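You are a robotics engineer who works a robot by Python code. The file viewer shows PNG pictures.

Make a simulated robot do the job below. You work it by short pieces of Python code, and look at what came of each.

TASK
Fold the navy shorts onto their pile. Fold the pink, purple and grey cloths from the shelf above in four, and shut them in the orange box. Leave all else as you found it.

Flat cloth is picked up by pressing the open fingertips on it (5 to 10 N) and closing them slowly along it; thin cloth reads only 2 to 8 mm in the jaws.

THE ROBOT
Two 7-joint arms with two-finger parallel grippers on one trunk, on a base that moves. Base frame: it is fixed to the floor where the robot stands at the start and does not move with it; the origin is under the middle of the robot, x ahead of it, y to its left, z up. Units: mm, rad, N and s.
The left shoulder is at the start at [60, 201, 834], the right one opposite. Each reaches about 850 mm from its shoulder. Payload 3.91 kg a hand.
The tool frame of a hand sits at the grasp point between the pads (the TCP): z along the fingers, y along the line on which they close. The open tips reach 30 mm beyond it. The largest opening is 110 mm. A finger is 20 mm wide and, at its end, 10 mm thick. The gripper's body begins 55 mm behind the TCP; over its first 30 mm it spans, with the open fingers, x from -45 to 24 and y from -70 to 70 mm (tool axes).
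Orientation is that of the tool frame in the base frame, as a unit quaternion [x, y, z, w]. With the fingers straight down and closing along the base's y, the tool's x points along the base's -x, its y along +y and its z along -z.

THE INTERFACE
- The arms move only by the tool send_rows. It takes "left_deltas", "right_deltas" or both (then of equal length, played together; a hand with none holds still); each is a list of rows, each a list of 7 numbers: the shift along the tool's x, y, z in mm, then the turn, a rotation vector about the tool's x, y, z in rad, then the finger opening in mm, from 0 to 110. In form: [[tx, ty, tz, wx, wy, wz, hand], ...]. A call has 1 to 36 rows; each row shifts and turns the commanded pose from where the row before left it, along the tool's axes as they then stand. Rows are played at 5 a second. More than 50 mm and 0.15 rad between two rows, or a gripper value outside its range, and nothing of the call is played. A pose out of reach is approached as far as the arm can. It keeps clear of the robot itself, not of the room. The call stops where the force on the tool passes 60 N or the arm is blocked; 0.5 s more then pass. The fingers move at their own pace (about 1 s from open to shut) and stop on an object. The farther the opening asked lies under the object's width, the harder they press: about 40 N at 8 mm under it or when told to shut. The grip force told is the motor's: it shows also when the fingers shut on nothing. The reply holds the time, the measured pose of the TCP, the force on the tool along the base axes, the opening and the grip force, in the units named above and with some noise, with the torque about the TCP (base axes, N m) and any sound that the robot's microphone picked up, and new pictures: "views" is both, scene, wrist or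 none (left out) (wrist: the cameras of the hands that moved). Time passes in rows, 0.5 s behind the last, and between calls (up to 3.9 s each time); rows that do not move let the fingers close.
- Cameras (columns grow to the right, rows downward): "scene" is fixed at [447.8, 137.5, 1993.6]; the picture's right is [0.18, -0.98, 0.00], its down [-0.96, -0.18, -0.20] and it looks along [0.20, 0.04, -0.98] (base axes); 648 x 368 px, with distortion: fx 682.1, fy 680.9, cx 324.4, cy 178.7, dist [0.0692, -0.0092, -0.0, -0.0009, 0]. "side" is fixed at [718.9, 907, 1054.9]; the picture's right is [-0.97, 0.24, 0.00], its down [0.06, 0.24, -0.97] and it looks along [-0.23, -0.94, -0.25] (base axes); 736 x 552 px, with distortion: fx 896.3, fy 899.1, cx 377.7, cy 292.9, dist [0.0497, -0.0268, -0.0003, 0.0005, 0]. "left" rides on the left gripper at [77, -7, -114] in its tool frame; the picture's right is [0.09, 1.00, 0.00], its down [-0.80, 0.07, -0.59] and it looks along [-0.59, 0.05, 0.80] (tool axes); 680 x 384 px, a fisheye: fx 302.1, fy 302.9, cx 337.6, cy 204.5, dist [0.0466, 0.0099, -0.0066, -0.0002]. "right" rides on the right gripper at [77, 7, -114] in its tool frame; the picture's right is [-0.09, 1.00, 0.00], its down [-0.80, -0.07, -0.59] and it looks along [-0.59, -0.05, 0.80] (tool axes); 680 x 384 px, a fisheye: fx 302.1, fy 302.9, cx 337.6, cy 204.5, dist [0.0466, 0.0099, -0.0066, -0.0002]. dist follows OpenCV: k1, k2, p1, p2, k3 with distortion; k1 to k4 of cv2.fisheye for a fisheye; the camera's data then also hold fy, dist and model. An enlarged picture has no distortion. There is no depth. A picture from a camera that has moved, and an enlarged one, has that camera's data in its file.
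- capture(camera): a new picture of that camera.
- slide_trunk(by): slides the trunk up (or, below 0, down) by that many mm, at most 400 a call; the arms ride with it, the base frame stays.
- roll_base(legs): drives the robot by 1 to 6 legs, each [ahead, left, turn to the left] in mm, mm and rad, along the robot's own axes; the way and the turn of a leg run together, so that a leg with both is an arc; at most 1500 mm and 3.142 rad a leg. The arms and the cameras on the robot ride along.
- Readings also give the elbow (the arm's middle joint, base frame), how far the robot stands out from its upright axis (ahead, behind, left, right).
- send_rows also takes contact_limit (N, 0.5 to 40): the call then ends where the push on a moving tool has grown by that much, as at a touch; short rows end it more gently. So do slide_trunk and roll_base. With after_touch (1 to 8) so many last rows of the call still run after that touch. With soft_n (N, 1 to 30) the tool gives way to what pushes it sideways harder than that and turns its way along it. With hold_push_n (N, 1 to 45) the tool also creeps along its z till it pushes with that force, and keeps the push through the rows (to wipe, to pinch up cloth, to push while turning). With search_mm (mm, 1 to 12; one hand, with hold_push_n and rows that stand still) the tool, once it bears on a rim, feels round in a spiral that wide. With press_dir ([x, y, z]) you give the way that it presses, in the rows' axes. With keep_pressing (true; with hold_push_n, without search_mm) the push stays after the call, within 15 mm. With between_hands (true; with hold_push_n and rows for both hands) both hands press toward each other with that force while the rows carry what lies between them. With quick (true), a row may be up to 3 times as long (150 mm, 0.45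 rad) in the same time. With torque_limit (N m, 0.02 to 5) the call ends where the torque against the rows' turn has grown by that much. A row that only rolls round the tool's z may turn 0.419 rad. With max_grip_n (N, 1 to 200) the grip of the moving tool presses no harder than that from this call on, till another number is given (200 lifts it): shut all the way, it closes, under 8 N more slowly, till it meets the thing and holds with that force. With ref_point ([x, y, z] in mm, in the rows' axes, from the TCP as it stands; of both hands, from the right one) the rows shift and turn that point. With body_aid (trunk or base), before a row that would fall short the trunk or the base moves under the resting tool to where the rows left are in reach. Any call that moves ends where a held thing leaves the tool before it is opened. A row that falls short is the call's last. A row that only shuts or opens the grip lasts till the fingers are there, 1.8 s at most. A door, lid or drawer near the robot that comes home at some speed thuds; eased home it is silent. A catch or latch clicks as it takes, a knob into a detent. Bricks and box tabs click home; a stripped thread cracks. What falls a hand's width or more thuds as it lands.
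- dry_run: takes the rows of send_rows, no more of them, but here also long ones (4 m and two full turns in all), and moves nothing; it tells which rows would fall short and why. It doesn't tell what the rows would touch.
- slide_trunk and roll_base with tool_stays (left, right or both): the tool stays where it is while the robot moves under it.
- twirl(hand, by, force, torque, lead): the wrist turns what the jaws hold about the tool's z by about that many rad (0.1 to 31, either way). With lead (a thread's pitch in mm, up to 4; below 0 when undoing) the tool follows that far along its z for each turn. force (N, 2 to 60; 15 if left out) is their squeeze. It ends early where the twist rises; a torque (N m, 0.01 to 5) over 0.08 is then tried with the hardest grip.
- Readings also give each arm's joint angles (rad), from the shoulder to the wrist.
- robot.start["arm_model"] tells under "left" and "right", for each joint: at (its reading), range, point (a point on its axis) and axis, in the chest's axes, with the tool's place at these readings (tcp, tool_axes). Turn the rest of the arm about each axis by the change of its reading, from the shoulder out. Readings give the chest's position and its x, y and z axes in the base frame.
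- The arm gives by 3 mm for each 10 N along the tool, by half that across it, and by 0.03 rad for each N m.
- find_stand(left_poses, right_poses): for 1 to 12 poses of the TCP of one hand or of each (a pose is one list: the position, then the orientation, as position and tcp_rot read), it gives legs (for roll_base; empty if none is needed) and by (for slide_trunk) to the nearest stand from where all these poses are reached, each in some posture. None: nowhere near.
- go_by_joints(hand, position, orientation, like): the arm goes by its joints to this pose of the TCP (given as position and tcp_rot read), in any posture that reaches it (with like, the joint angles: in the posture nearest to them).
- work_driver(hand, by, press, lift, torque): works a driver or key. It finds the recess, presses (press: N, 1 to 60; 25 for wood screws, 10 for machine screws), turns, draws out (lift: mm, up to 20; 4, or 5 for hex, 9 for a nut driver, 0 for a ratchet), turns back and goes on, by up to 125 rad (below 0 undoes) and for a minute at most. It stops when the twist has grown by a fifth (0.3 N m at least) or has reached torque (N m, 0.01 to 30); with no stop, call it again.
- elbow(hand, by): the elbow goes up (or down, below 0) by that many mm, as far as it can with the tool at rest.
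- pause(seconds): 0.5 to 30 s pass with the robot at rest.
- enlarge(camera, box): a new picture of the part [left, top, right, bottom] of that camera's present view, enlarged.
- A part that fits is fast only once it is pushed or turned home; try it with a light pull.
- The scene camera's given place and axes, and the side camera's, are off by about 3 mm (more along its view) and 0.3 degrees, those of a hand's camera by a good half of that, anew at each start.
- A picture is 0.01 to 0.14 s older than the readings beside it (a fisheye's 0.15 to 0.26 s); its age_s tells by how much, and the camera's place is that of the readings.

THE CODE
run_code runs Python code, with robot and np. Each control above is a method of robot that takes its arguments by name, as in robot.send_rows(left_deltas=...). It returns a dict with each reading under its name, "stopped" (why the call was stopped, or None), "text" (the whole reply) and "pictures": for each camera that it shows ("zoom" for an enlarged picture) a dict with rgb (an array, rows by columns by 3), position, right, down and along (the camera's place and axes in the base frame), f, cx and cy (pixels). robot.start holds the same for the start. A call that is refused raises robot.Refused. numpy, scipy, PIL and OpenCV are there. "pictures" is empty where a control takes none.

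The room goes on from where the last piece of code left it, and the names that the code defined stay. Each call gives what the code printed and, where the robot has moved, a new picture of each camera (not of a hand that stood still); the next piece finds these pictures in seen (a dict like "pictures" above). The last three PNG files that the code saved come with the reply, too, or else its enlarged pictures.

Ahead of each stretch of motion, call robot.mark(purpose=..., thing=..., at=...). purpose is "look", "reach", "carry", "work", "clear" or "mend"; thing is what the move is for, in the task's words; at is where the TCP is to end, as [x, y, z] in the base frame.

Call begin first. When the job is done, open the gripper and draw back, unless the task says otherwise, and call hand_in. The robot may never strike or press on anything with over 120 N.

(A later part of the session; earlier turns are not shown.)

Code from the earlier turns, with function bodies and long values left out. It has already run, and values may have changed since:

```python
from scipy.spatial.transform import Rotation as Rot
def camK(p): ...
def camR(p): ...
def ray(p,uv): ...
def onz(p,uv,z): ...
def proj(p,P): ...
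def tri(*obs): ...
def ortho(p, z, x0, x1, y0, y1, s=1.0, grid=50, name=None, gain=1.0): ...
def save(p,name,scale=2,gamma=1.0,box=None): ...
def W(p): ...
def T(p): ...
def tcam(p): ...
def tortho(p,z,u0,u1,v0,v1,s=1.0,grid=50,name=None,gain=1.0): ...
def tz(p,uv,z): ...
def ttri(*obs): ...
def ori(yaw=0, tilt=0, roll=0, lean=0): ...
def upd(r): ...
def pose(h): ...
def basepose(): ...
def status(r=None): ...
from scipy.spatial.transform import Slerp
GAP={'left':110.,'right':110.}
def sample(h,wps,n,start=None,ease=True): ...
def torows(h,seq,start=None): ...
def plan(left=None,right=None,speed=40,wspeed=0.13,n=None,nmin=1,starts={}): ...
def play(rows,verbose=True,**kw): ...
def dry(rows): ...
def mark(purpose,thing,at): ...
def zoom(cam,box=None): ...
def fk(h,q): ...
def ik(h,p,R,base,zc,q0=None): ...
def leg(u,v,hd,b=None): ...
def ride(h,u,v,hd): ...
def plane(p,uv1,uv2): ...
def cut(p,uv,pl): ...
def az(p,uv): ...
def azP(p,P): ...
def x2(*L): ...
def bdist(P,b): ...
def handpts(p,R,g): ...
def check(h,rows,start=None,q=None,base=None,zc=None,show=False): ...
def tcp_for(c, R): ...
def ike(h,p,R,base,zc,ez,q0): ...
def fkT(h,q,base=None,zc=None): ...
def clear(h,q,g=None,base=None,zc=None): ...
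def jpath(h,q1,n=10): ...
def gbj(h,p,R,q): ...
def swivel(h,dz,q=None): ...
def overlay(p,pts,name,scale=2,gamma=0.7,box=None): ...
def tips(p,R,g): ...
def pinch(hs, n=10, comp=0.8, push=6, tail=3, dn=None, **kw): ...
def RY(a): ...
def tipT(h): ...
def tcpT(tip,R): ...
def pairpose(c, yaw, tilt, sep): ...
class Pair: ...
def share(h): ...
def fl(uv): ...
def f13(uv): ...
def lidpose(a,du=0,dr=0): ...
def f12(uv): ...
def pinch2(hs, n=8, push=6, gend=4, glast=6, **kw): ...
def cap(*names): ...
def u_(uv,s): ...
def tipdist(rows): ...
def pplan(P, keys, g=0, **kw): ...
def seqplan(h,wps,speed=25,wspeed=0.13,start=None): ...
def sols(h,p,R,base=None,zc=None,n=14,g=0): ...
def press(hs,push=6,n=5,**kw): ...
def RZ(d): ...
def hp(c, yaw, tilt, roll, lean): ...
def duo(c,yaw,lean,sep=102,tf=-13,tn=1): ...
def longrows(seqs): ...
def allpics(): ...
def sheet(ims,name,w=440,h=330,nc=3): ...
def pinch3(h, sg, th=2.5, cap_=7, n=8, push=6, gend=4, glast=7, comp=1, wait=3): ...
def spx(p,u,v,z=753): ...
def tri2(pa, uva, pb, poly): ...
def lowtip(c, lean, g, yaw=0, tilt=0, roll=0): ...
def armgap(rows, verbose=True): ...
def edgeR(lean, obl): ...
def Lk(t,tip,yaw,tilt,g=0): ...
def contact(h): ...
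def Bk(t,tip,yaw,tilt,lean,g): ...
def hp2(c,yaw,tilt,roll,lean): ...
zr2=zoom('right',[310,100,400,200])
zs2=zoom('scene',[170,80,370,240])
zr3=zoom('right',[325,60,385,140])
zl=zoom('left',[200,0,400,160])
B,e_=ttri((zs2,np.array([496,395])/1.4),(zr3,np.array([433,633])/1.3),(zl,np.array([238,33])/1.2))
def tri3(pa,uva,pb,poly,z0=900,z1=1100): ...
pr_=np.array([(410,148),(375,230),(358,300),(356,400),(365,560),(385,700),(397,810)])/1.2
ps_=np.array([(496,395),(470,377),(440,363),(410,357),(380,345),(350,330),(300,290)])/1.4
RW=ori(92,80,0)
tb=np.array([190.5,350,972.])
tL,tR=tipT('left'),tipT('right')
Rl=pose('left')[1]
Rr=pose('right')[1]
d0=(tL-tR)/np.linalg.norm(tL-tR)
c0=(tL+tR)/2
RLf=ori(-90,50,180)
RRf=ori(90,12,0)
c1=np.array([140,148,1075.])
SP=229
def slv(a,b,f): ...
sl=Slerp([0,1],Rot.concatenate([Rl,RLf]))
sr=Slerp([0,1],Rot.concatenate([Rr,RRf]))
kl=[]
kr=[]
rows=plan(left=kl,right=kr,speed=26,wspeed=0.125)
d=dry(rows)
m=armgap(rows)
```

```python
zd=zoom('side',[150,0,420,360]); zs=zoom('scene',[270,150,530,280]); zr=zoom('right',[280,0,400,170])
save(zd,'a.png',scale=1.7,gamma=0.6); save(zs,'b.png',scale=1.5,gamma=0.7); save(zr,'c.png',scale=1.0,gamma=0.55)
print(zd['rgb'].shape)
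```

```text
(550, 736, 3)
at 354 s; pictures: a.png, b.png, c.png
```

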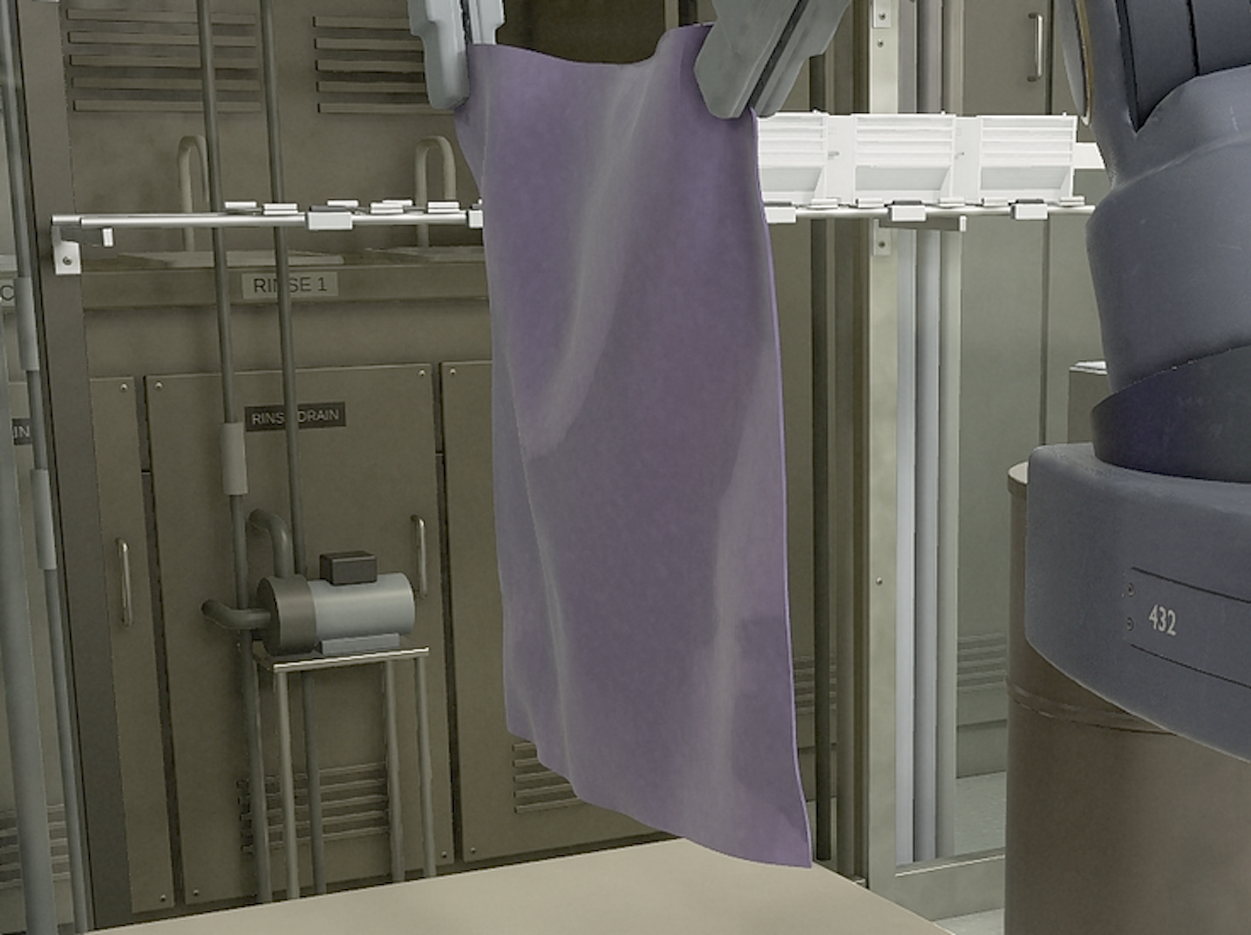

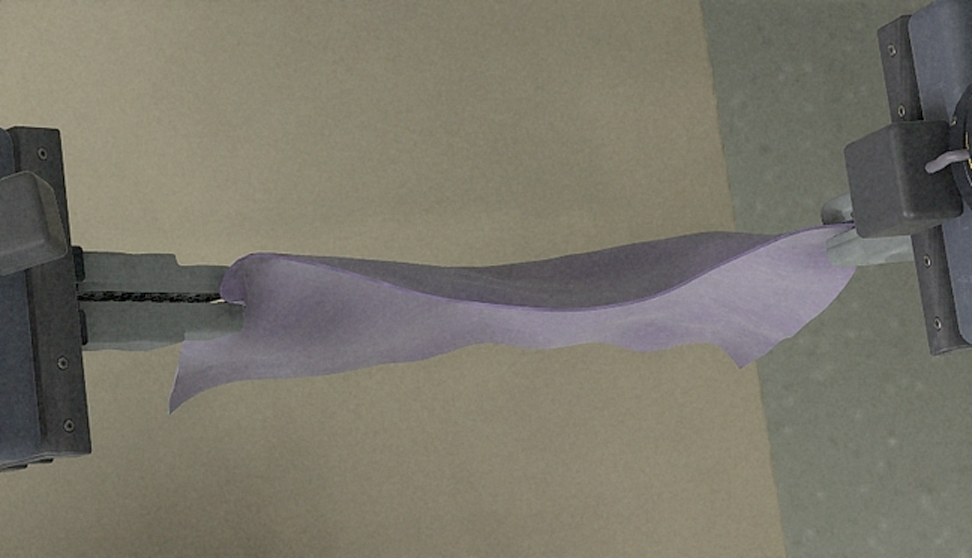

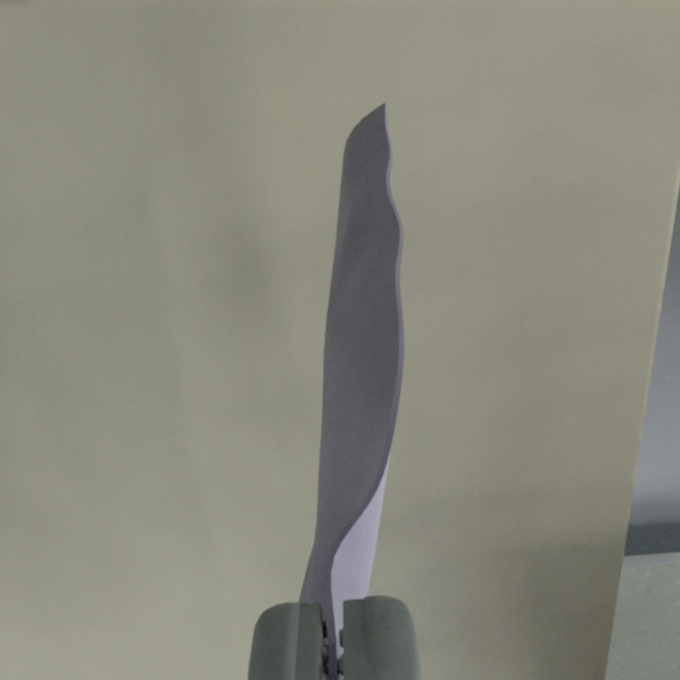

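```python
print('BL',ttri((zd,np.array([811,867])/1.7),(zs,np.array([170,414])/1.5)))
print('BR',ttri((zs,np.array([741,368])/1.5),(zr,np.array([385,102]))))
for uv,u in[((700,24),146),((668,32),148),((620,64),125),((478,44),140)]: print(cut(zd,[np.array(uv)/1.7],(np.array([1,0,0.]),u))[0])
print(tipT('left'),tipT('right'))
```

```text
BL (array([127.6, 285.3, 824.7]), [0.2, 0.2])
BR (array([117.8,  23.9, 828.8]), [1.5, 1.5])
[ 146.  249. 1095.]
[ 148.  230. 1093.]
[ 125.  143. 1086.]
[ 140.   45. 1097.]
[ 140.20840433  262.05316859 1074.70431294] [ 139.35112398   32.84893303 1075.45364703]
at 354 s; pictures: none, as the robot has not moved
```

```python
def both(keys,vL,vR,g=0,RL=None,RR=None):
    # keys: (t,u,z,forward tilt[,dv[,du left-right]])
    kl=[];kr=[]
    for k in keys:
        t,u,z,a=k[:4]; dv=k[4] if len(k)>4 else 0; du=k[5] if len(k)>5 else 0
        Ra,Rb=RY(a)*(RL or RLf),RY(a)*(RR or RRf)
        kl.append((t,tcpT((u+du/2,vL+dv,z),Ra),Ra,g)); kr.append((t,tcpT((u-du/2,vR+dv,z),Rb),Rb,g))
    return kl,kr
kl,kr=both([(0.2,156,1005,-2),(0.65,260,893,-8),(1,345,838,-10)],265,33)
rows=plan(left=kl,right=kr,speed=24,wspeed=0.12)
check('left',rows); check('right',rows); d=dry(rows)
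if 'every row' in d['text']:
    mark('work','purple cloth',kr[-1][1]); r=play(rows)
    zs=zoom('scene',[280,60,520,280]); tortho(zs,751,80,400,-30,330,s=2.8,name='a.png',gain=1.4)
    zd=zoom('side',[0,200,400,480]); save(zd,'b.png',scale=1.4,gamma=0.6)
```

```text
left ik err 0.0 joint margin 0.5 {'shelf': (59, 16)} elbow [ 226.  611. 1207.] q [-0.09  1.3   0.22  1.32  0.57  0.64  1.35]
right ik err 0.0 joint margin 0.18 {'shelf': (38, 13)} elbow [  94.  -64. 1165.] q [ 0.88  1.14  0.92  1.2  -1.02  1.39 -1.45]
17 rows: every row is in reach
stopped: None | ["left joints allow a turn about the tool's z of: [5.411, -1.92]", "right joints allow a turn about the tool's z of: [5.411, -1.571]"]
left p [348.4 288.1 858.4] z [-0.11 -0.77 -0.63] y [-0.99 -0.    0.17] F [-0.5  0.4  0. ] gap 2.0 grip 32.7 elbow [ 224.  608. 1214.] q [-0.1   1.28  0.2   1.34  0.61  0.63  1.32]
right p [349.8  27.4 866.2] z [-0.17  0.21 -0.96] y [-0.98 -0.    0.17] F [-0.1 -0.3 -0.4] gap 2.0 grip 40.0 elbow [  93.  -62. 1175.] q [ 0.86  1.11  0.88  1.22 -0.98  1.36 -1.46]
base [-1.58671e+02  4.09307e+02 -5.00000e-03] trunk [-557.0, 33.0] out [590.0, 290.0, 290.0, 540.0] t 358.0
at 358 s; pictures: scene, right, left, side, a.png, b.png
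```

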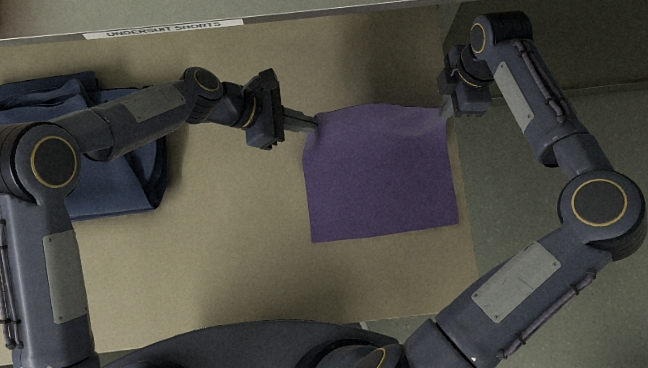

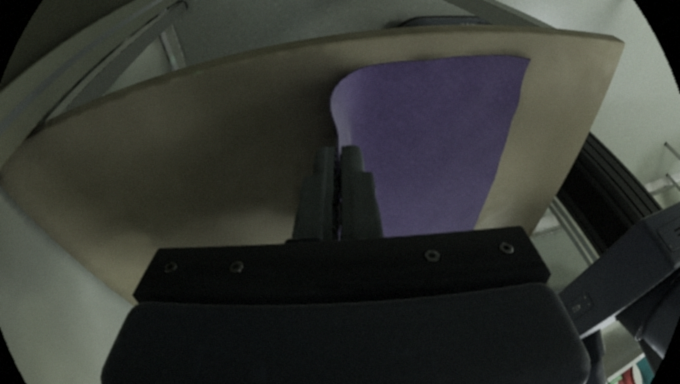

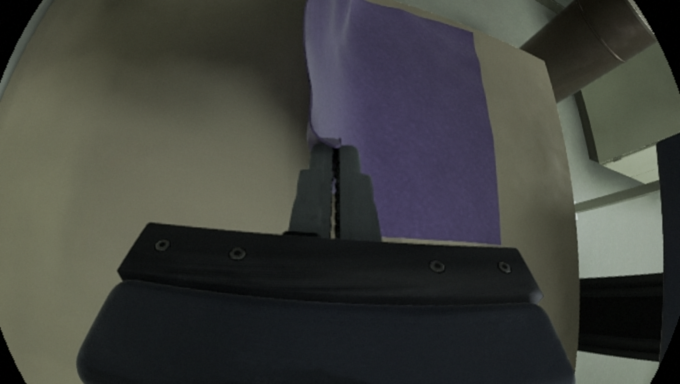

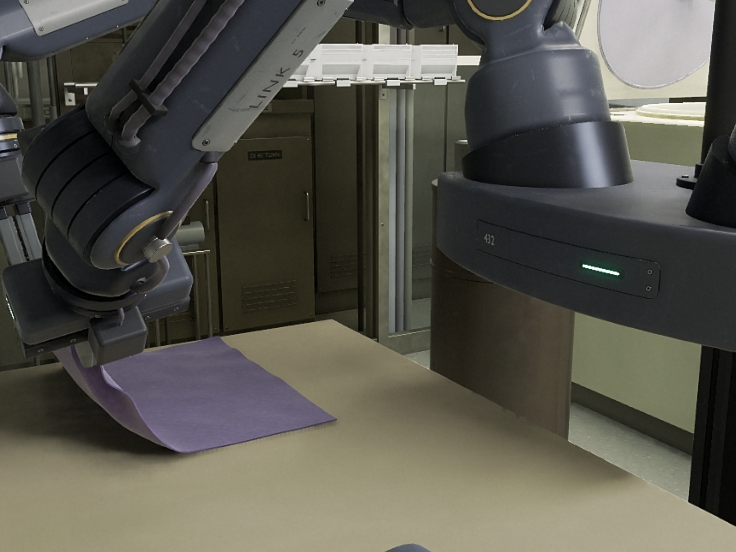

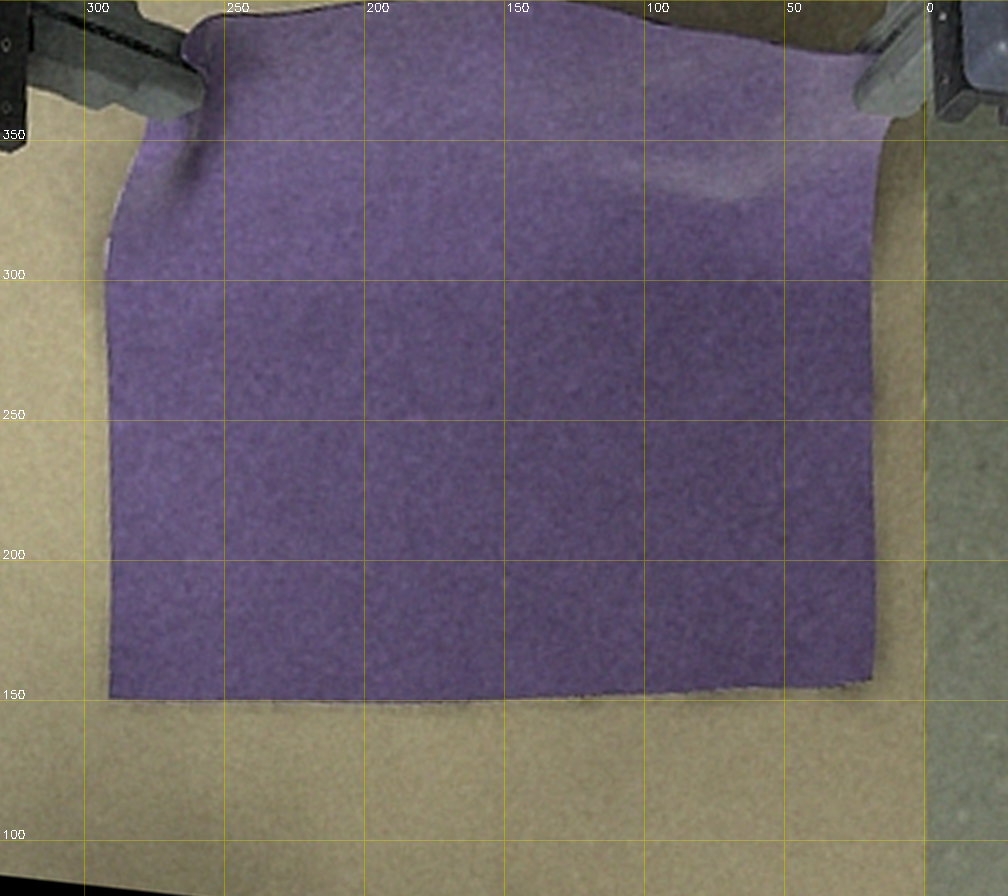

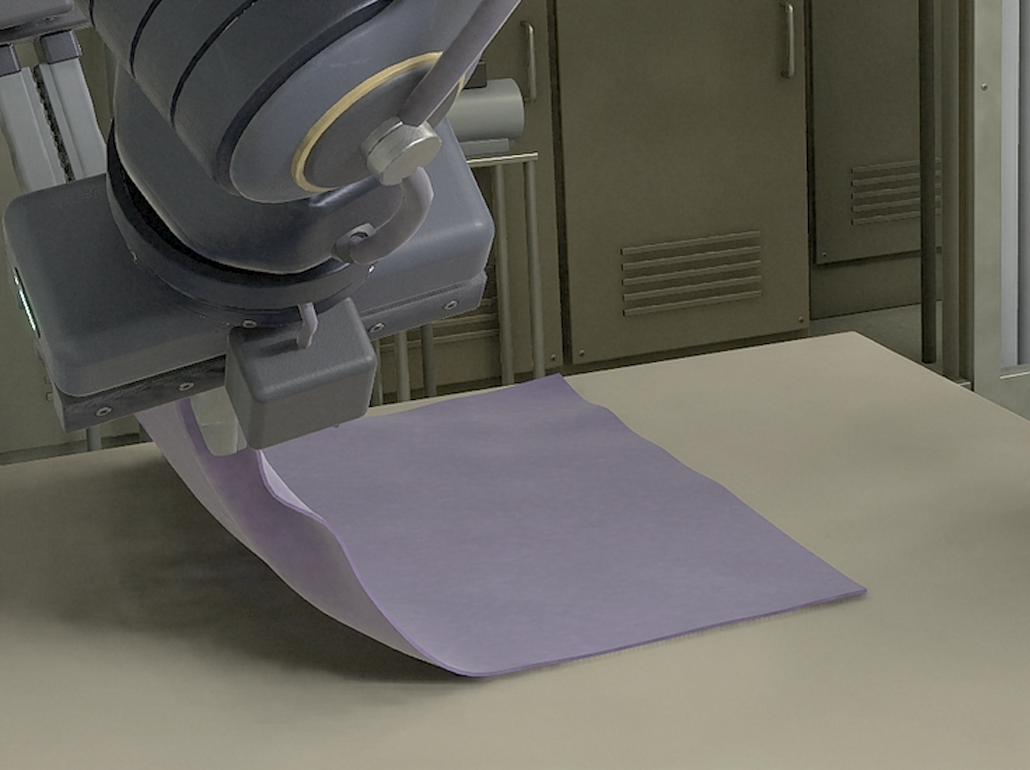

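```python
kl,kr=both([(0.28,296,855,0),(0.58,243,817,12,0,-2),(0.83,202,784,20,0,-3),(1,183,769,22,0,-4)],265,32)
rows=plan(left=kl,right=kr,speed=18,wspeed=0.1)
check('left',rows); check('right',rows); d=dry(rows)
if 'every row' in d['text']:
    mark('work','purple cloth',kr[-1][1]); r=play(rows)
    zs=zoom('scene',[280,100,520,280]); tortho(zs,753,80,350,-30,330,s=2.8,name='a.png',gain=1.4)
    zd=zoom('side',[100,280,400,480]); save(zd,'b.png',scale=1.4,gamma=0.6)
    zr=zoom('right',[180,20,480,260]); save(zr,'c.png',scale=1.2,gamma=0.55)
```

```text
left ik err 0.0 joint margin 0.36 {'shelf': (59, 0), 'table': (31, 15)} elbow [ 209.  721. 1027.] q [ 0.41  1.7   0.64  2.03  0.05 -0.58  0.81]
right ik err 0.0 joint margin 0.56 {'shelf': (41, 1), 'table': (72, 15)} elbow [ -94. -118. 1205.] q [ 1.54  0.94  0.79  2.09 -1.66  0.34 -1.17]
16 rows: every row is in reach
stopped: None | ["left joints allow a turn about the tool's z of: [5.411, -2.967]", "right joints allow a turn about the tool's z of: [4.363, -3.142]"]
left p [174.  288.2 787.9] z [ 0.23 -0.77 -0.6 ] y [-0.93  0.   -0.37] F [-0.2  0.4  0.2] gap 2.0 grip 32.8 elbow [ 205.  727. 1022.] q [ 0.44  1.7   0.66  2.03  0.09 -0.57  0.76]
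right p [173.9  27.2 796.7] z [ 0.36  0.21 -0.91] y [-0.93  0.01 -0.37] F [-0.4 -0.2 -0.6] gap 2.0 grip 39.8 elbow [ -95. -118. 1207.] q [ 1.54  0.94  0.79  2.1  -1.66  0.34 -1.16]
base [-1.58671e+02  4.09307e+02 -5.00000e-03] trunk [-557.0, 33.0] out [440.0, 290.0, 390.0, 600.0] t 361.8
at 362 s; pictures: scene, right, left, side, a.png, b.png, c.png
```

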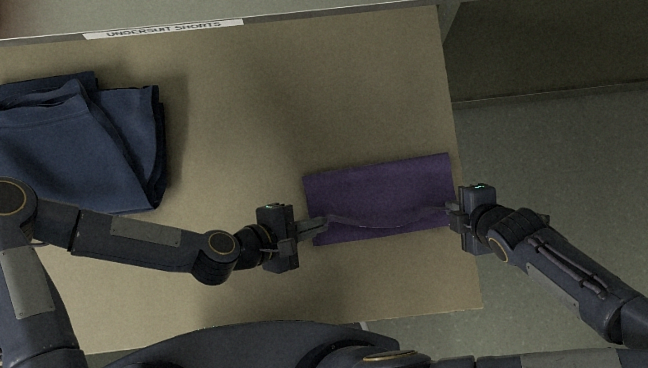

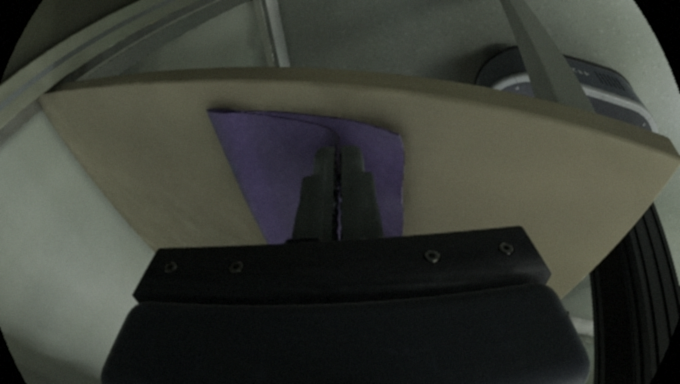

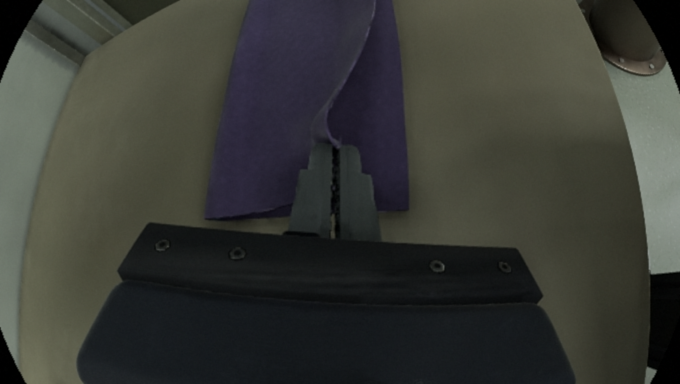

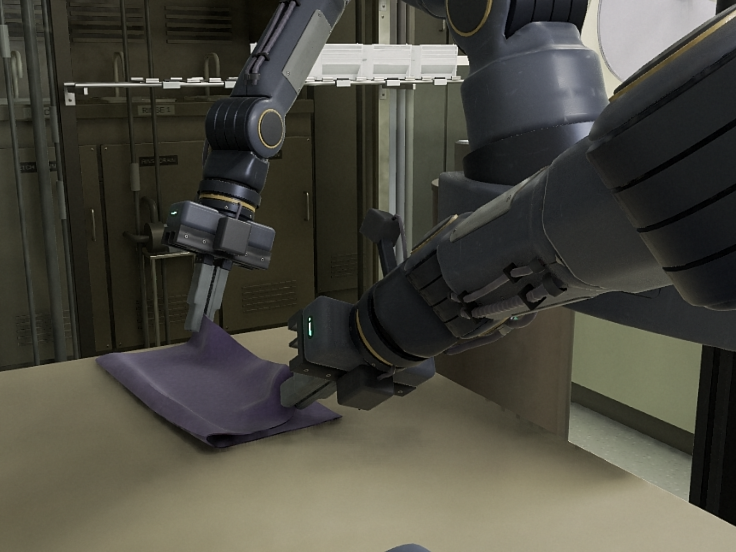

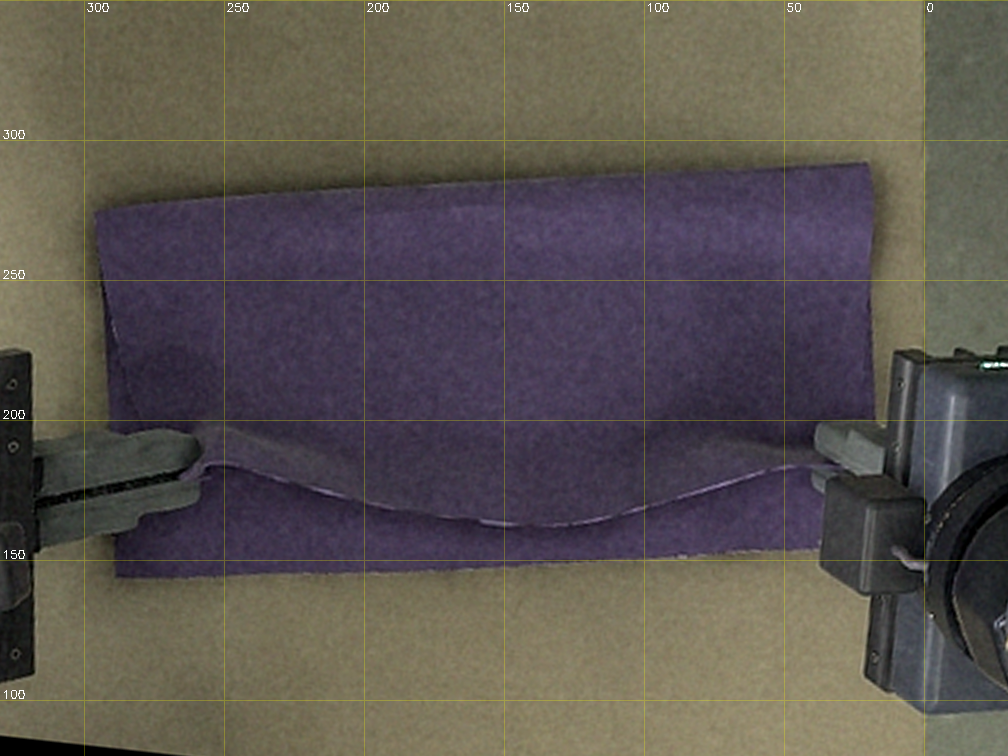

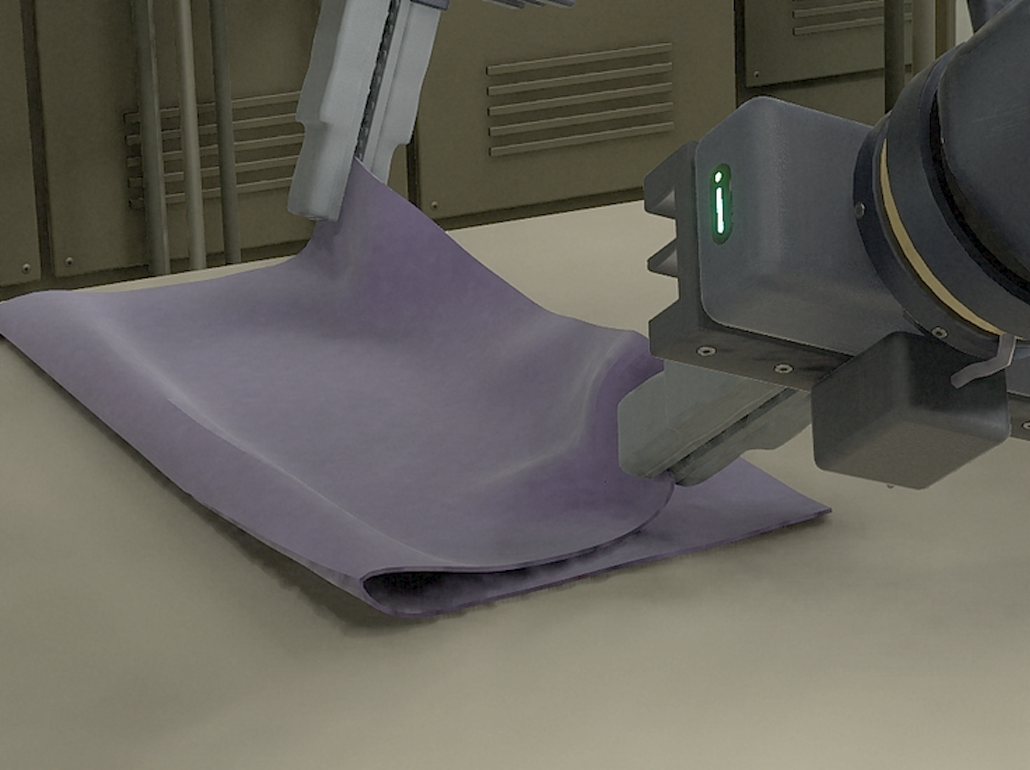

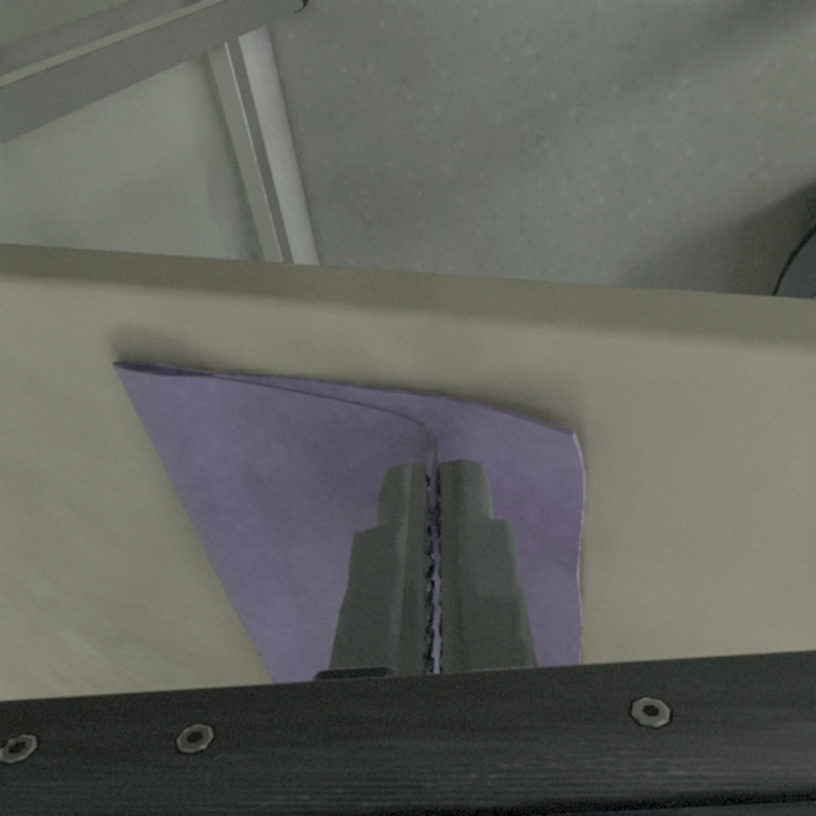

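```python
pl,Rl=pose('left'); pr,Rr=pose('right')
rl=seqplan('left',[(pl+[0,0,-1],Rl,0),(None,16),(None,16),[(0.55,pl+[-24,5,1],Rl,16),(1,pl+[-32,22,30],Rl,24)]],speed=12)['left']
rr=seqplan('right',[(pr+[-7,0,-2],Rr,0),(None,16),(None,16),[(0.55,pr+[-33,0,0],Rr,16),(1,pr+[-42,-8,30],Rr,24)]],speed=12)['right']
n=max(len(rl),len(rr)); print(len(rl),len(rr))
rows={'left':rl+[[0,0,0,0,0,0,rl[-1][6]]]*(n-len(rl)),'right':rr+[[0,0,0,0,0,0,rr[-1][6]]]*(n-len(rr))}
check('left',rows); check('right',rows); d=dry(rows)
if 'every row' in d['text']:
    mark('clear','purple cloth',pr+[-42,-8,30]); r=play(rows)
    zs=zoom('scene',[280,100,520,280]); tortho(zs,753,80,350,-30,330,s=2.8,name='a.png',gain=1.4)
    zd=zoom('side',[80,280,400,480]); save(zd,'b.png',scale=1.4,gamma=0.6)
```

```text
12 12
left ik err 0.0 joint margin 0.32 {'table': (31, 0)} elbow [ 201.  745. 1034.] q [ 0.48  1.65  0.66  2.2   0.09 -0.67  0.76]
right ik err 0.0 joint margin 0.46 {'table': (71, 4)} elbow [-138. -102. 1243.] q [ 1.72  0.83  0.87  2.19 -1.46  0.32 -1.4 ]
12 rows: every row is in reach
stopped: None | ["left joints allow a turn about the tool's z of: [0.698, -2.967]", "right joints allow a turn about the tool's z of: [6.283, -1.571]"]
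left p [141.6 309.8 817.3] z [ 0.23 -0.77 -0.6 ] y [-0.93  0.   -0.37] F [-0.3  0.4 -0.1] gap 24.1 grip 0.1 elbow [ 201.  745. 1034.] q [ 0.48  1.65  0.66  2.21  0.09 -0.68  0.76]
right p [131.2  18.1 826.4] z [ 0.36  0.21 -0.91] y [-0.93  0.01 -0.37] F [-0.3 -0.1 -0.9] gap 23.8 grip 0.0 elbow [-136. -100. 1248.] q [ 1.7   0.81  0.85  2.2  -1.43  0.3  -1.42]
base [-1.58671e+02  4.09307e+02 -5.00000e-03] trunk [-557.0, 33.0] out [440.0, 290.0, 410.0, 580.0] t 364.9
at 365 s; pictures: scene, right, left, side, a.png, b.png
```

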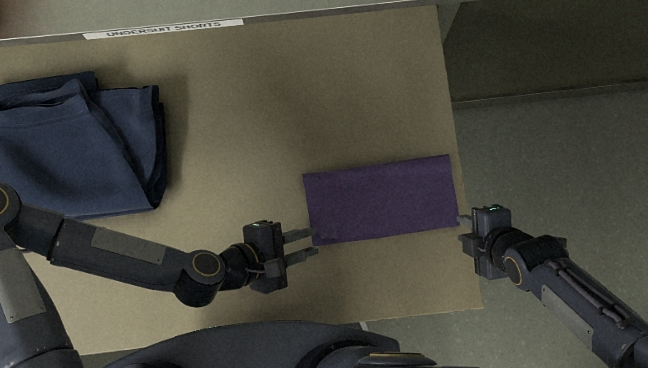

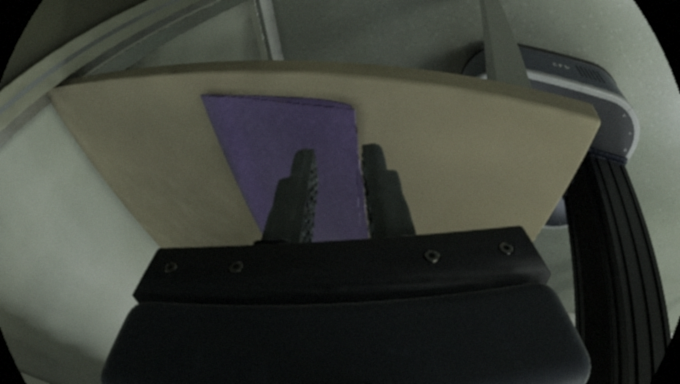

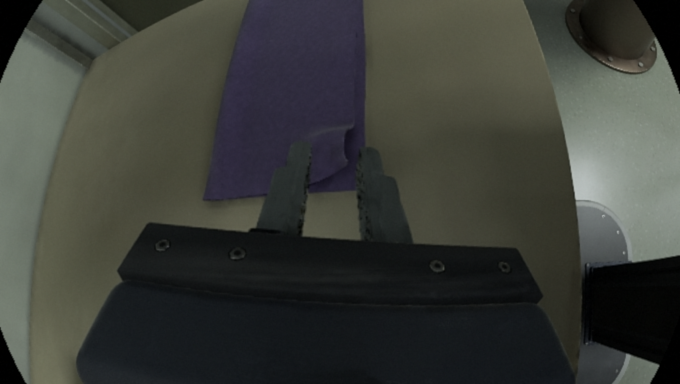

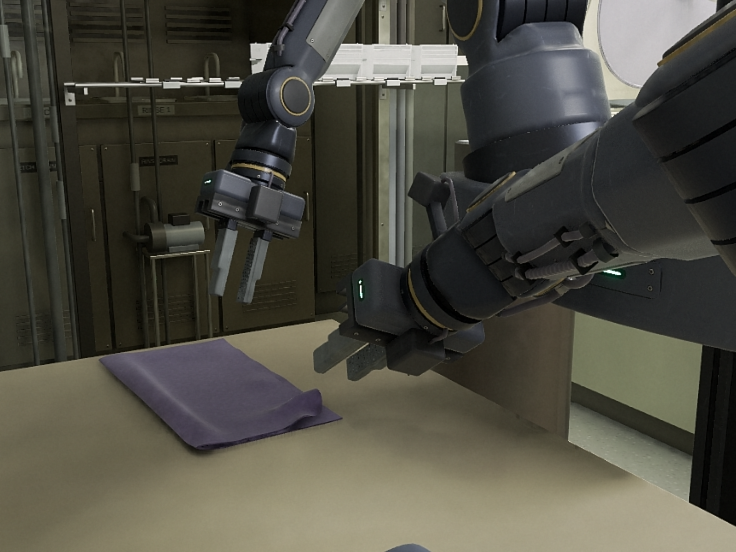

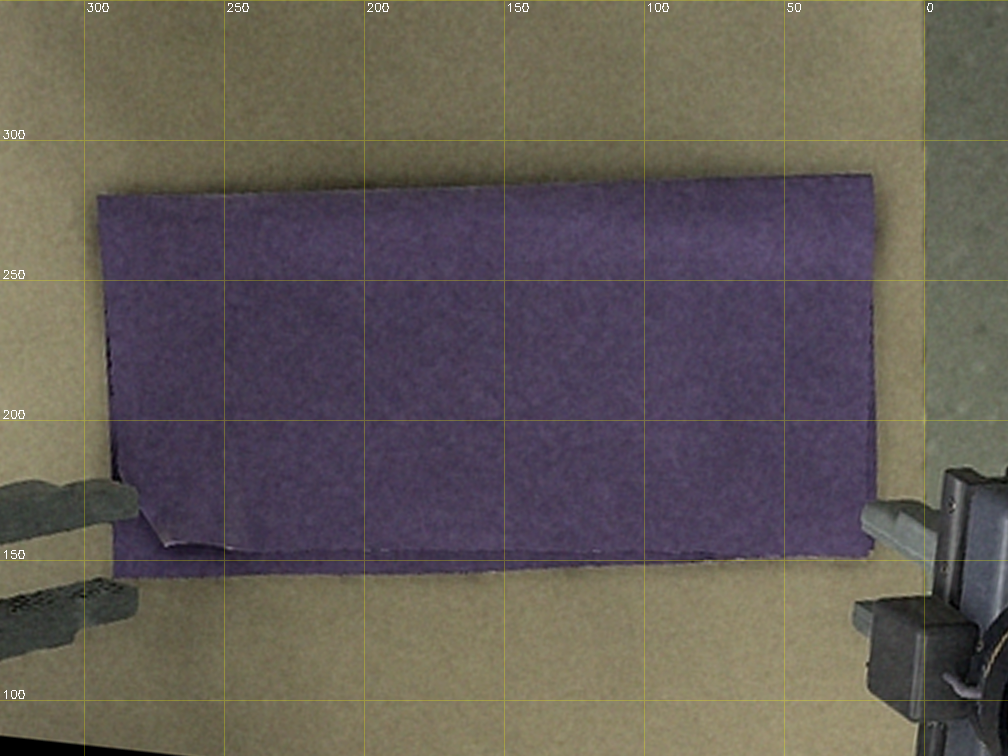

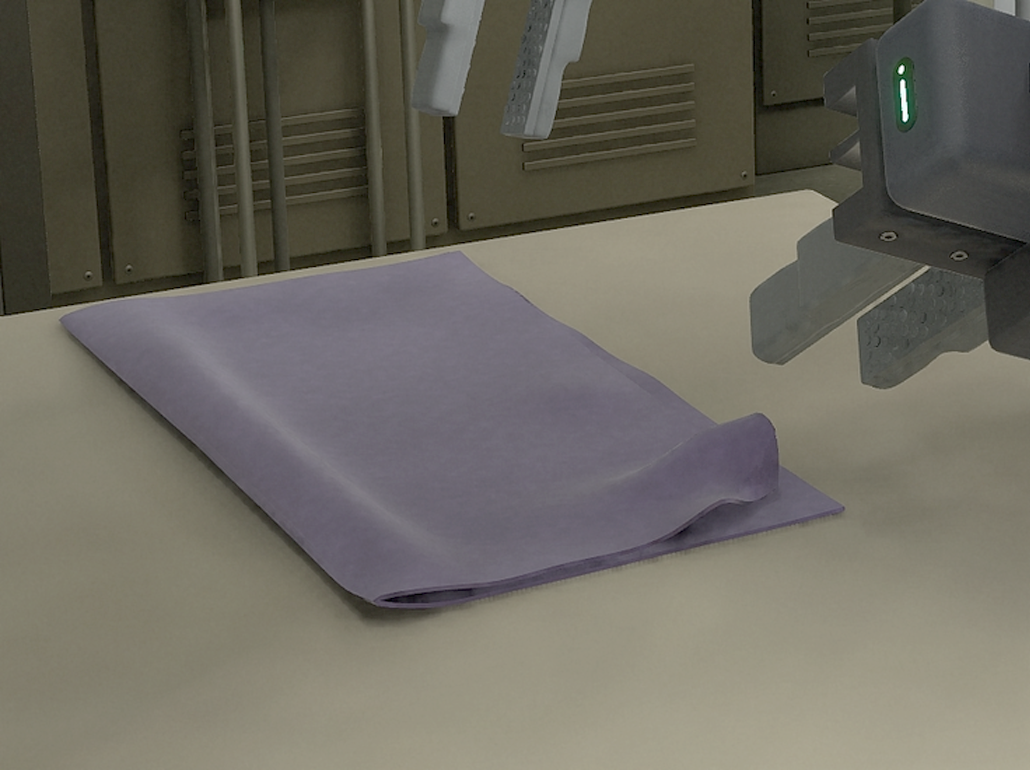

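```python
pl,Rl=pose('left'); pr,Rr=pose('right')
RS=ori(-88.5,50,180); cs=np.array([215.5,174,752.]); U=207
pa,Ra=lowtip((U,-8,730),72,50); back=pa-Ra.apply([0,0,62])+[0,0,6]
rows=plan(left=[(0.7,tcp_for(cs+[-8,22,40],RS),RS,84),(1,tcp_for(cs+[0,0,4],RS),RS,84)],
          right=[(0.5,*hp((170,-30,810),0,10,-45,38),40),(1,back,Ra,50)],speed=30,wspeed=0.14)
check('left',rows); check('right',rows); d=dry(rows); m=armgap(rows)
if 'every row' in d['text']:
    mark('reach','purple cloth',tcp_for(cs,RS)); r=play(rows,verbose=False)
    r=press(['left'],push=5,n=5); share('left')
    pl,Rl=pose('left'); R1=RZ(-1.5)*Rl; p1=tcp_for((U,127,752),R1); p1[2]=pl[2]
    rows=plan(left=[(1,p1,R1,84)],speed=14); mark('work','purple cloth',p1)
    r=play(rows,hold_push_n=5,press_dir=[float(x) for x in Rl.inv().apply([0,0,-1])],keep_pressing=True); share('left')
    zs=zoom('scene',[300,130,520,280]); tortho(zs,753,80,330,-100,290,s=2.6,name='a.png',gain=1.4)
    zr=zoom('right',[220,0,520,260]); save(zr,'b.png',scale=1.3,gamma=0.6)
```

```text
left ik err 0.0 joint margin 0.41 {'table': (36, 16)} elbow [ 238.  603. 1092.] q [ 0.01  1.64  0.61  1.61  0.67 -0.14  0.88]
right ik err 4.1 joint margin 0.05 {'table': (3, 16)} elbow [  29.  -95. 1033.] q [ 1.17  1.48  0.51  0.5  -0.01  1.96 -0.91]
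17 rows: every row is in reach
arm gap [244. 240. 235. 231. 226. 221. 217. 212. 209. 206. 204. 203. 203. 204.
 206. 209. 210.]
stopped: None | ["left joints allow a turn about the tool's z of: [6.283, -3.142]"]
left p [215.6 190.8 779.3] z [ 0.02 -0.77 -0.64] y [-1.   -0.03  0.  ] F [-0.4  1.5  7.1] gap 84.0 grip 0.0 elbow [ 238.  608. 1085.] q [ 0.03  1.65  0.62  1.61  0.66 -0.15  0.87]
right p [207.8 -87.9 789.1] z [ 0.    0.95 -0.31] y [-0.    0.31  0.95] F [ 0.2 -0.1  0.1] gap 50.0 grip 0.1 elbow [  15.  -95. 1019.] q [ 1.21  1.52  0.76  0.48 -0.23  1.98 -0.85]
base [-1.58671e+02  4.09307e+02 -5.00000e-03] trunk [-557.0, 33.0] out [450.0, 290.0, 290.0, 740.0] t 370.2
left load offset along y 27.1 tips z [np.float64(752.4), np.float64(752.4)]
stopped: None | ["left joints allow a turn about the tool's z of: [6.283, -2.967]"]
left p [207.4 144.9 779.4] z [ 0.   -0.77 -0.64] y [-1.   -0.01  0.  ] F [-0.1  1.9  4.9] gap 84.0 grip 0.2 elbow [ 234.  557. 1091.] q [-0.12  1.68  0.61  1.5   0.72 -0.13  0.89]
right p [207.8 -87.8 789.1] z [ 0.    0.95 -0.32] y [-0.    0.32  0.95] F [0.2 0.  0.1] gap 50.0 grip 0.2 elbow [  15.  -95. 1019.] q [ 1.21  1.52  0.76  0.48 -0.23  1.98 -0.85]
base [-1.58671e+02  4.09307e+02 -5.00000e-03] trunk [-557.0, 33.0] out [450.0, 290.0, 290.0, 740.0] t 371.7
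left load offset along y 32.8 tips z [np.float64(752.4), np.float64(752.5)]
at 372 s; pictures: scene, right, left, side, a.png, b.png
```

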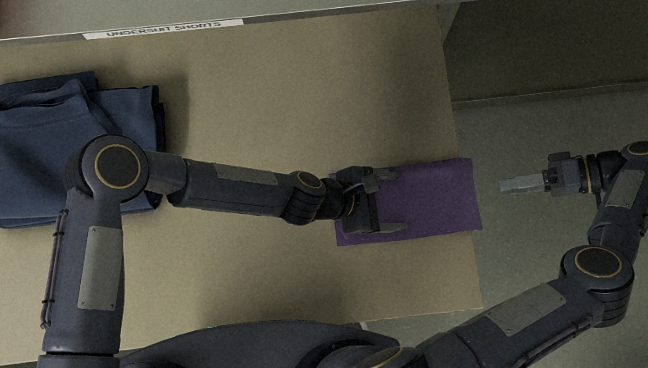

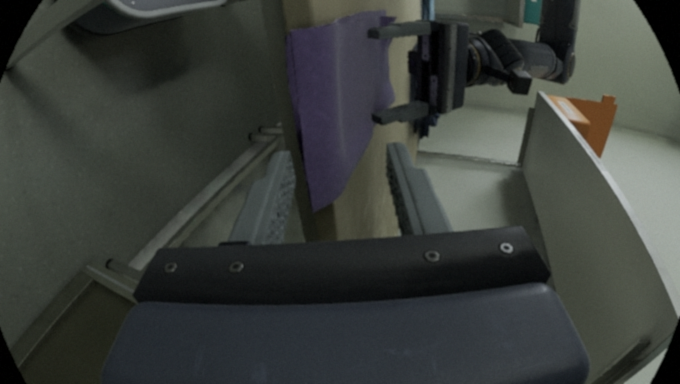

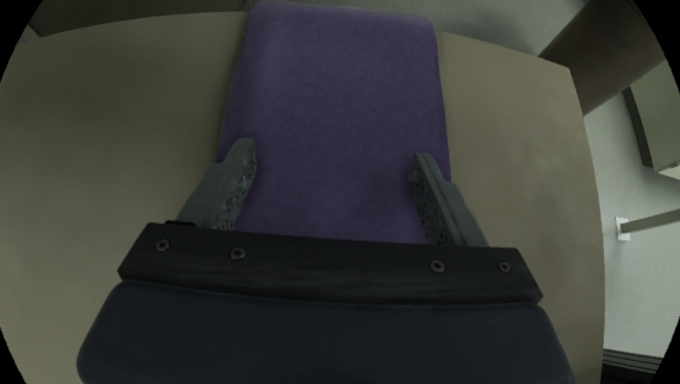

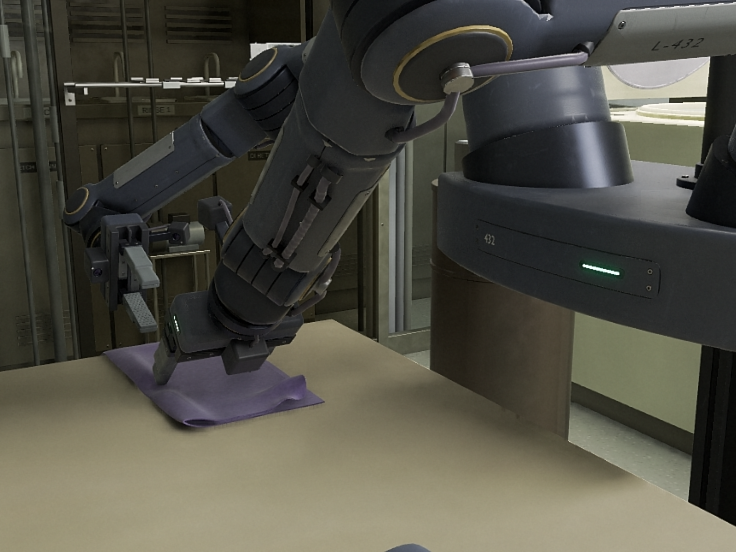

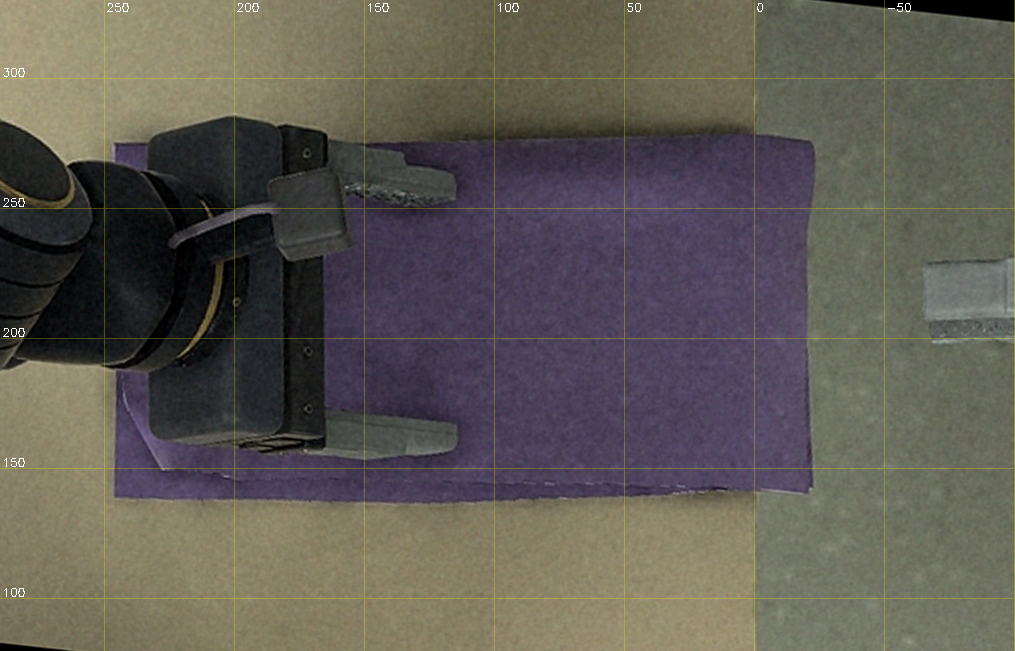

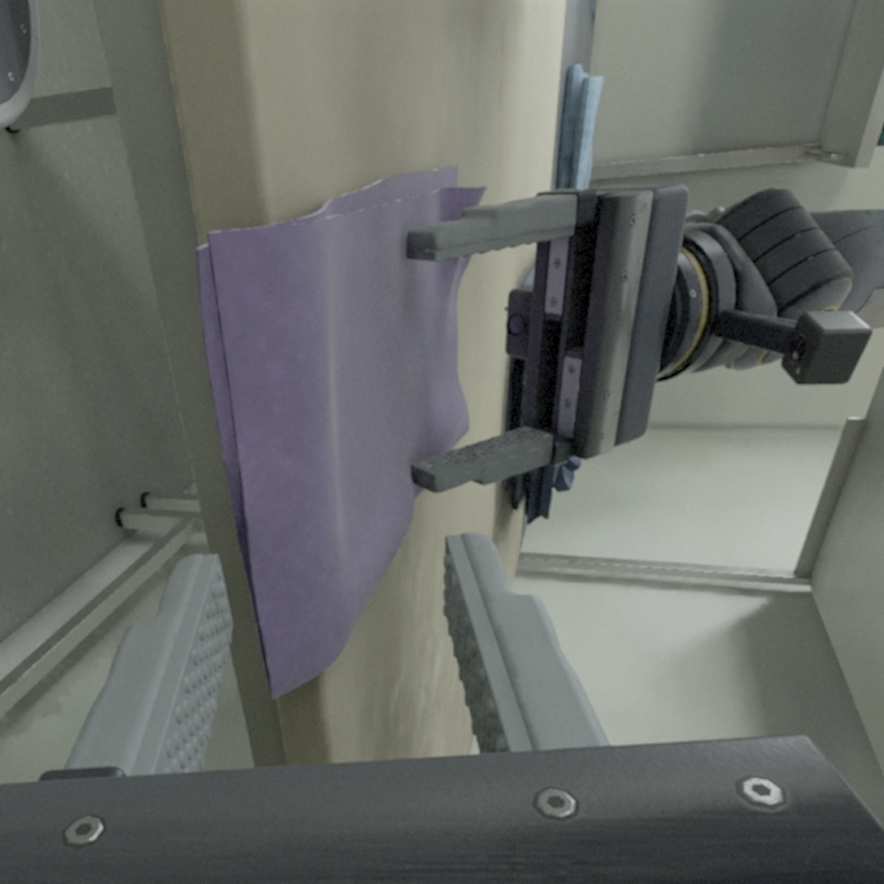

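```python
P=cap('scene','side','left','right')
sheet(P,'all.png',w=660,h=400,nc=2)
pc=spx(P['scene'],207,60); print(pc)
zs=zoom('scene',[pc[0]-110,pc[1]-62,pc[0]+110,pc[1]+62]); print(zs['rgb'].shape)
save(zs,'zs.png',1)
zr=zoom('right'); print(zr['rgb'].shape); save(zr,'zr.png',1.3,0.8)
print(pose('left')[0],pose('right')[0],GAP)
```

```text
[432.7757375  198.51683643]
(372, 648, 3)
(680, 680, 3)
[207.38811014 144.89797021 779.4       ] [207.79392521 -87.76892755 789.1       ] {'left': 84.0, 'right': 50.0}
at 372 s; pictures: all.png, zs.png, zr.png
```

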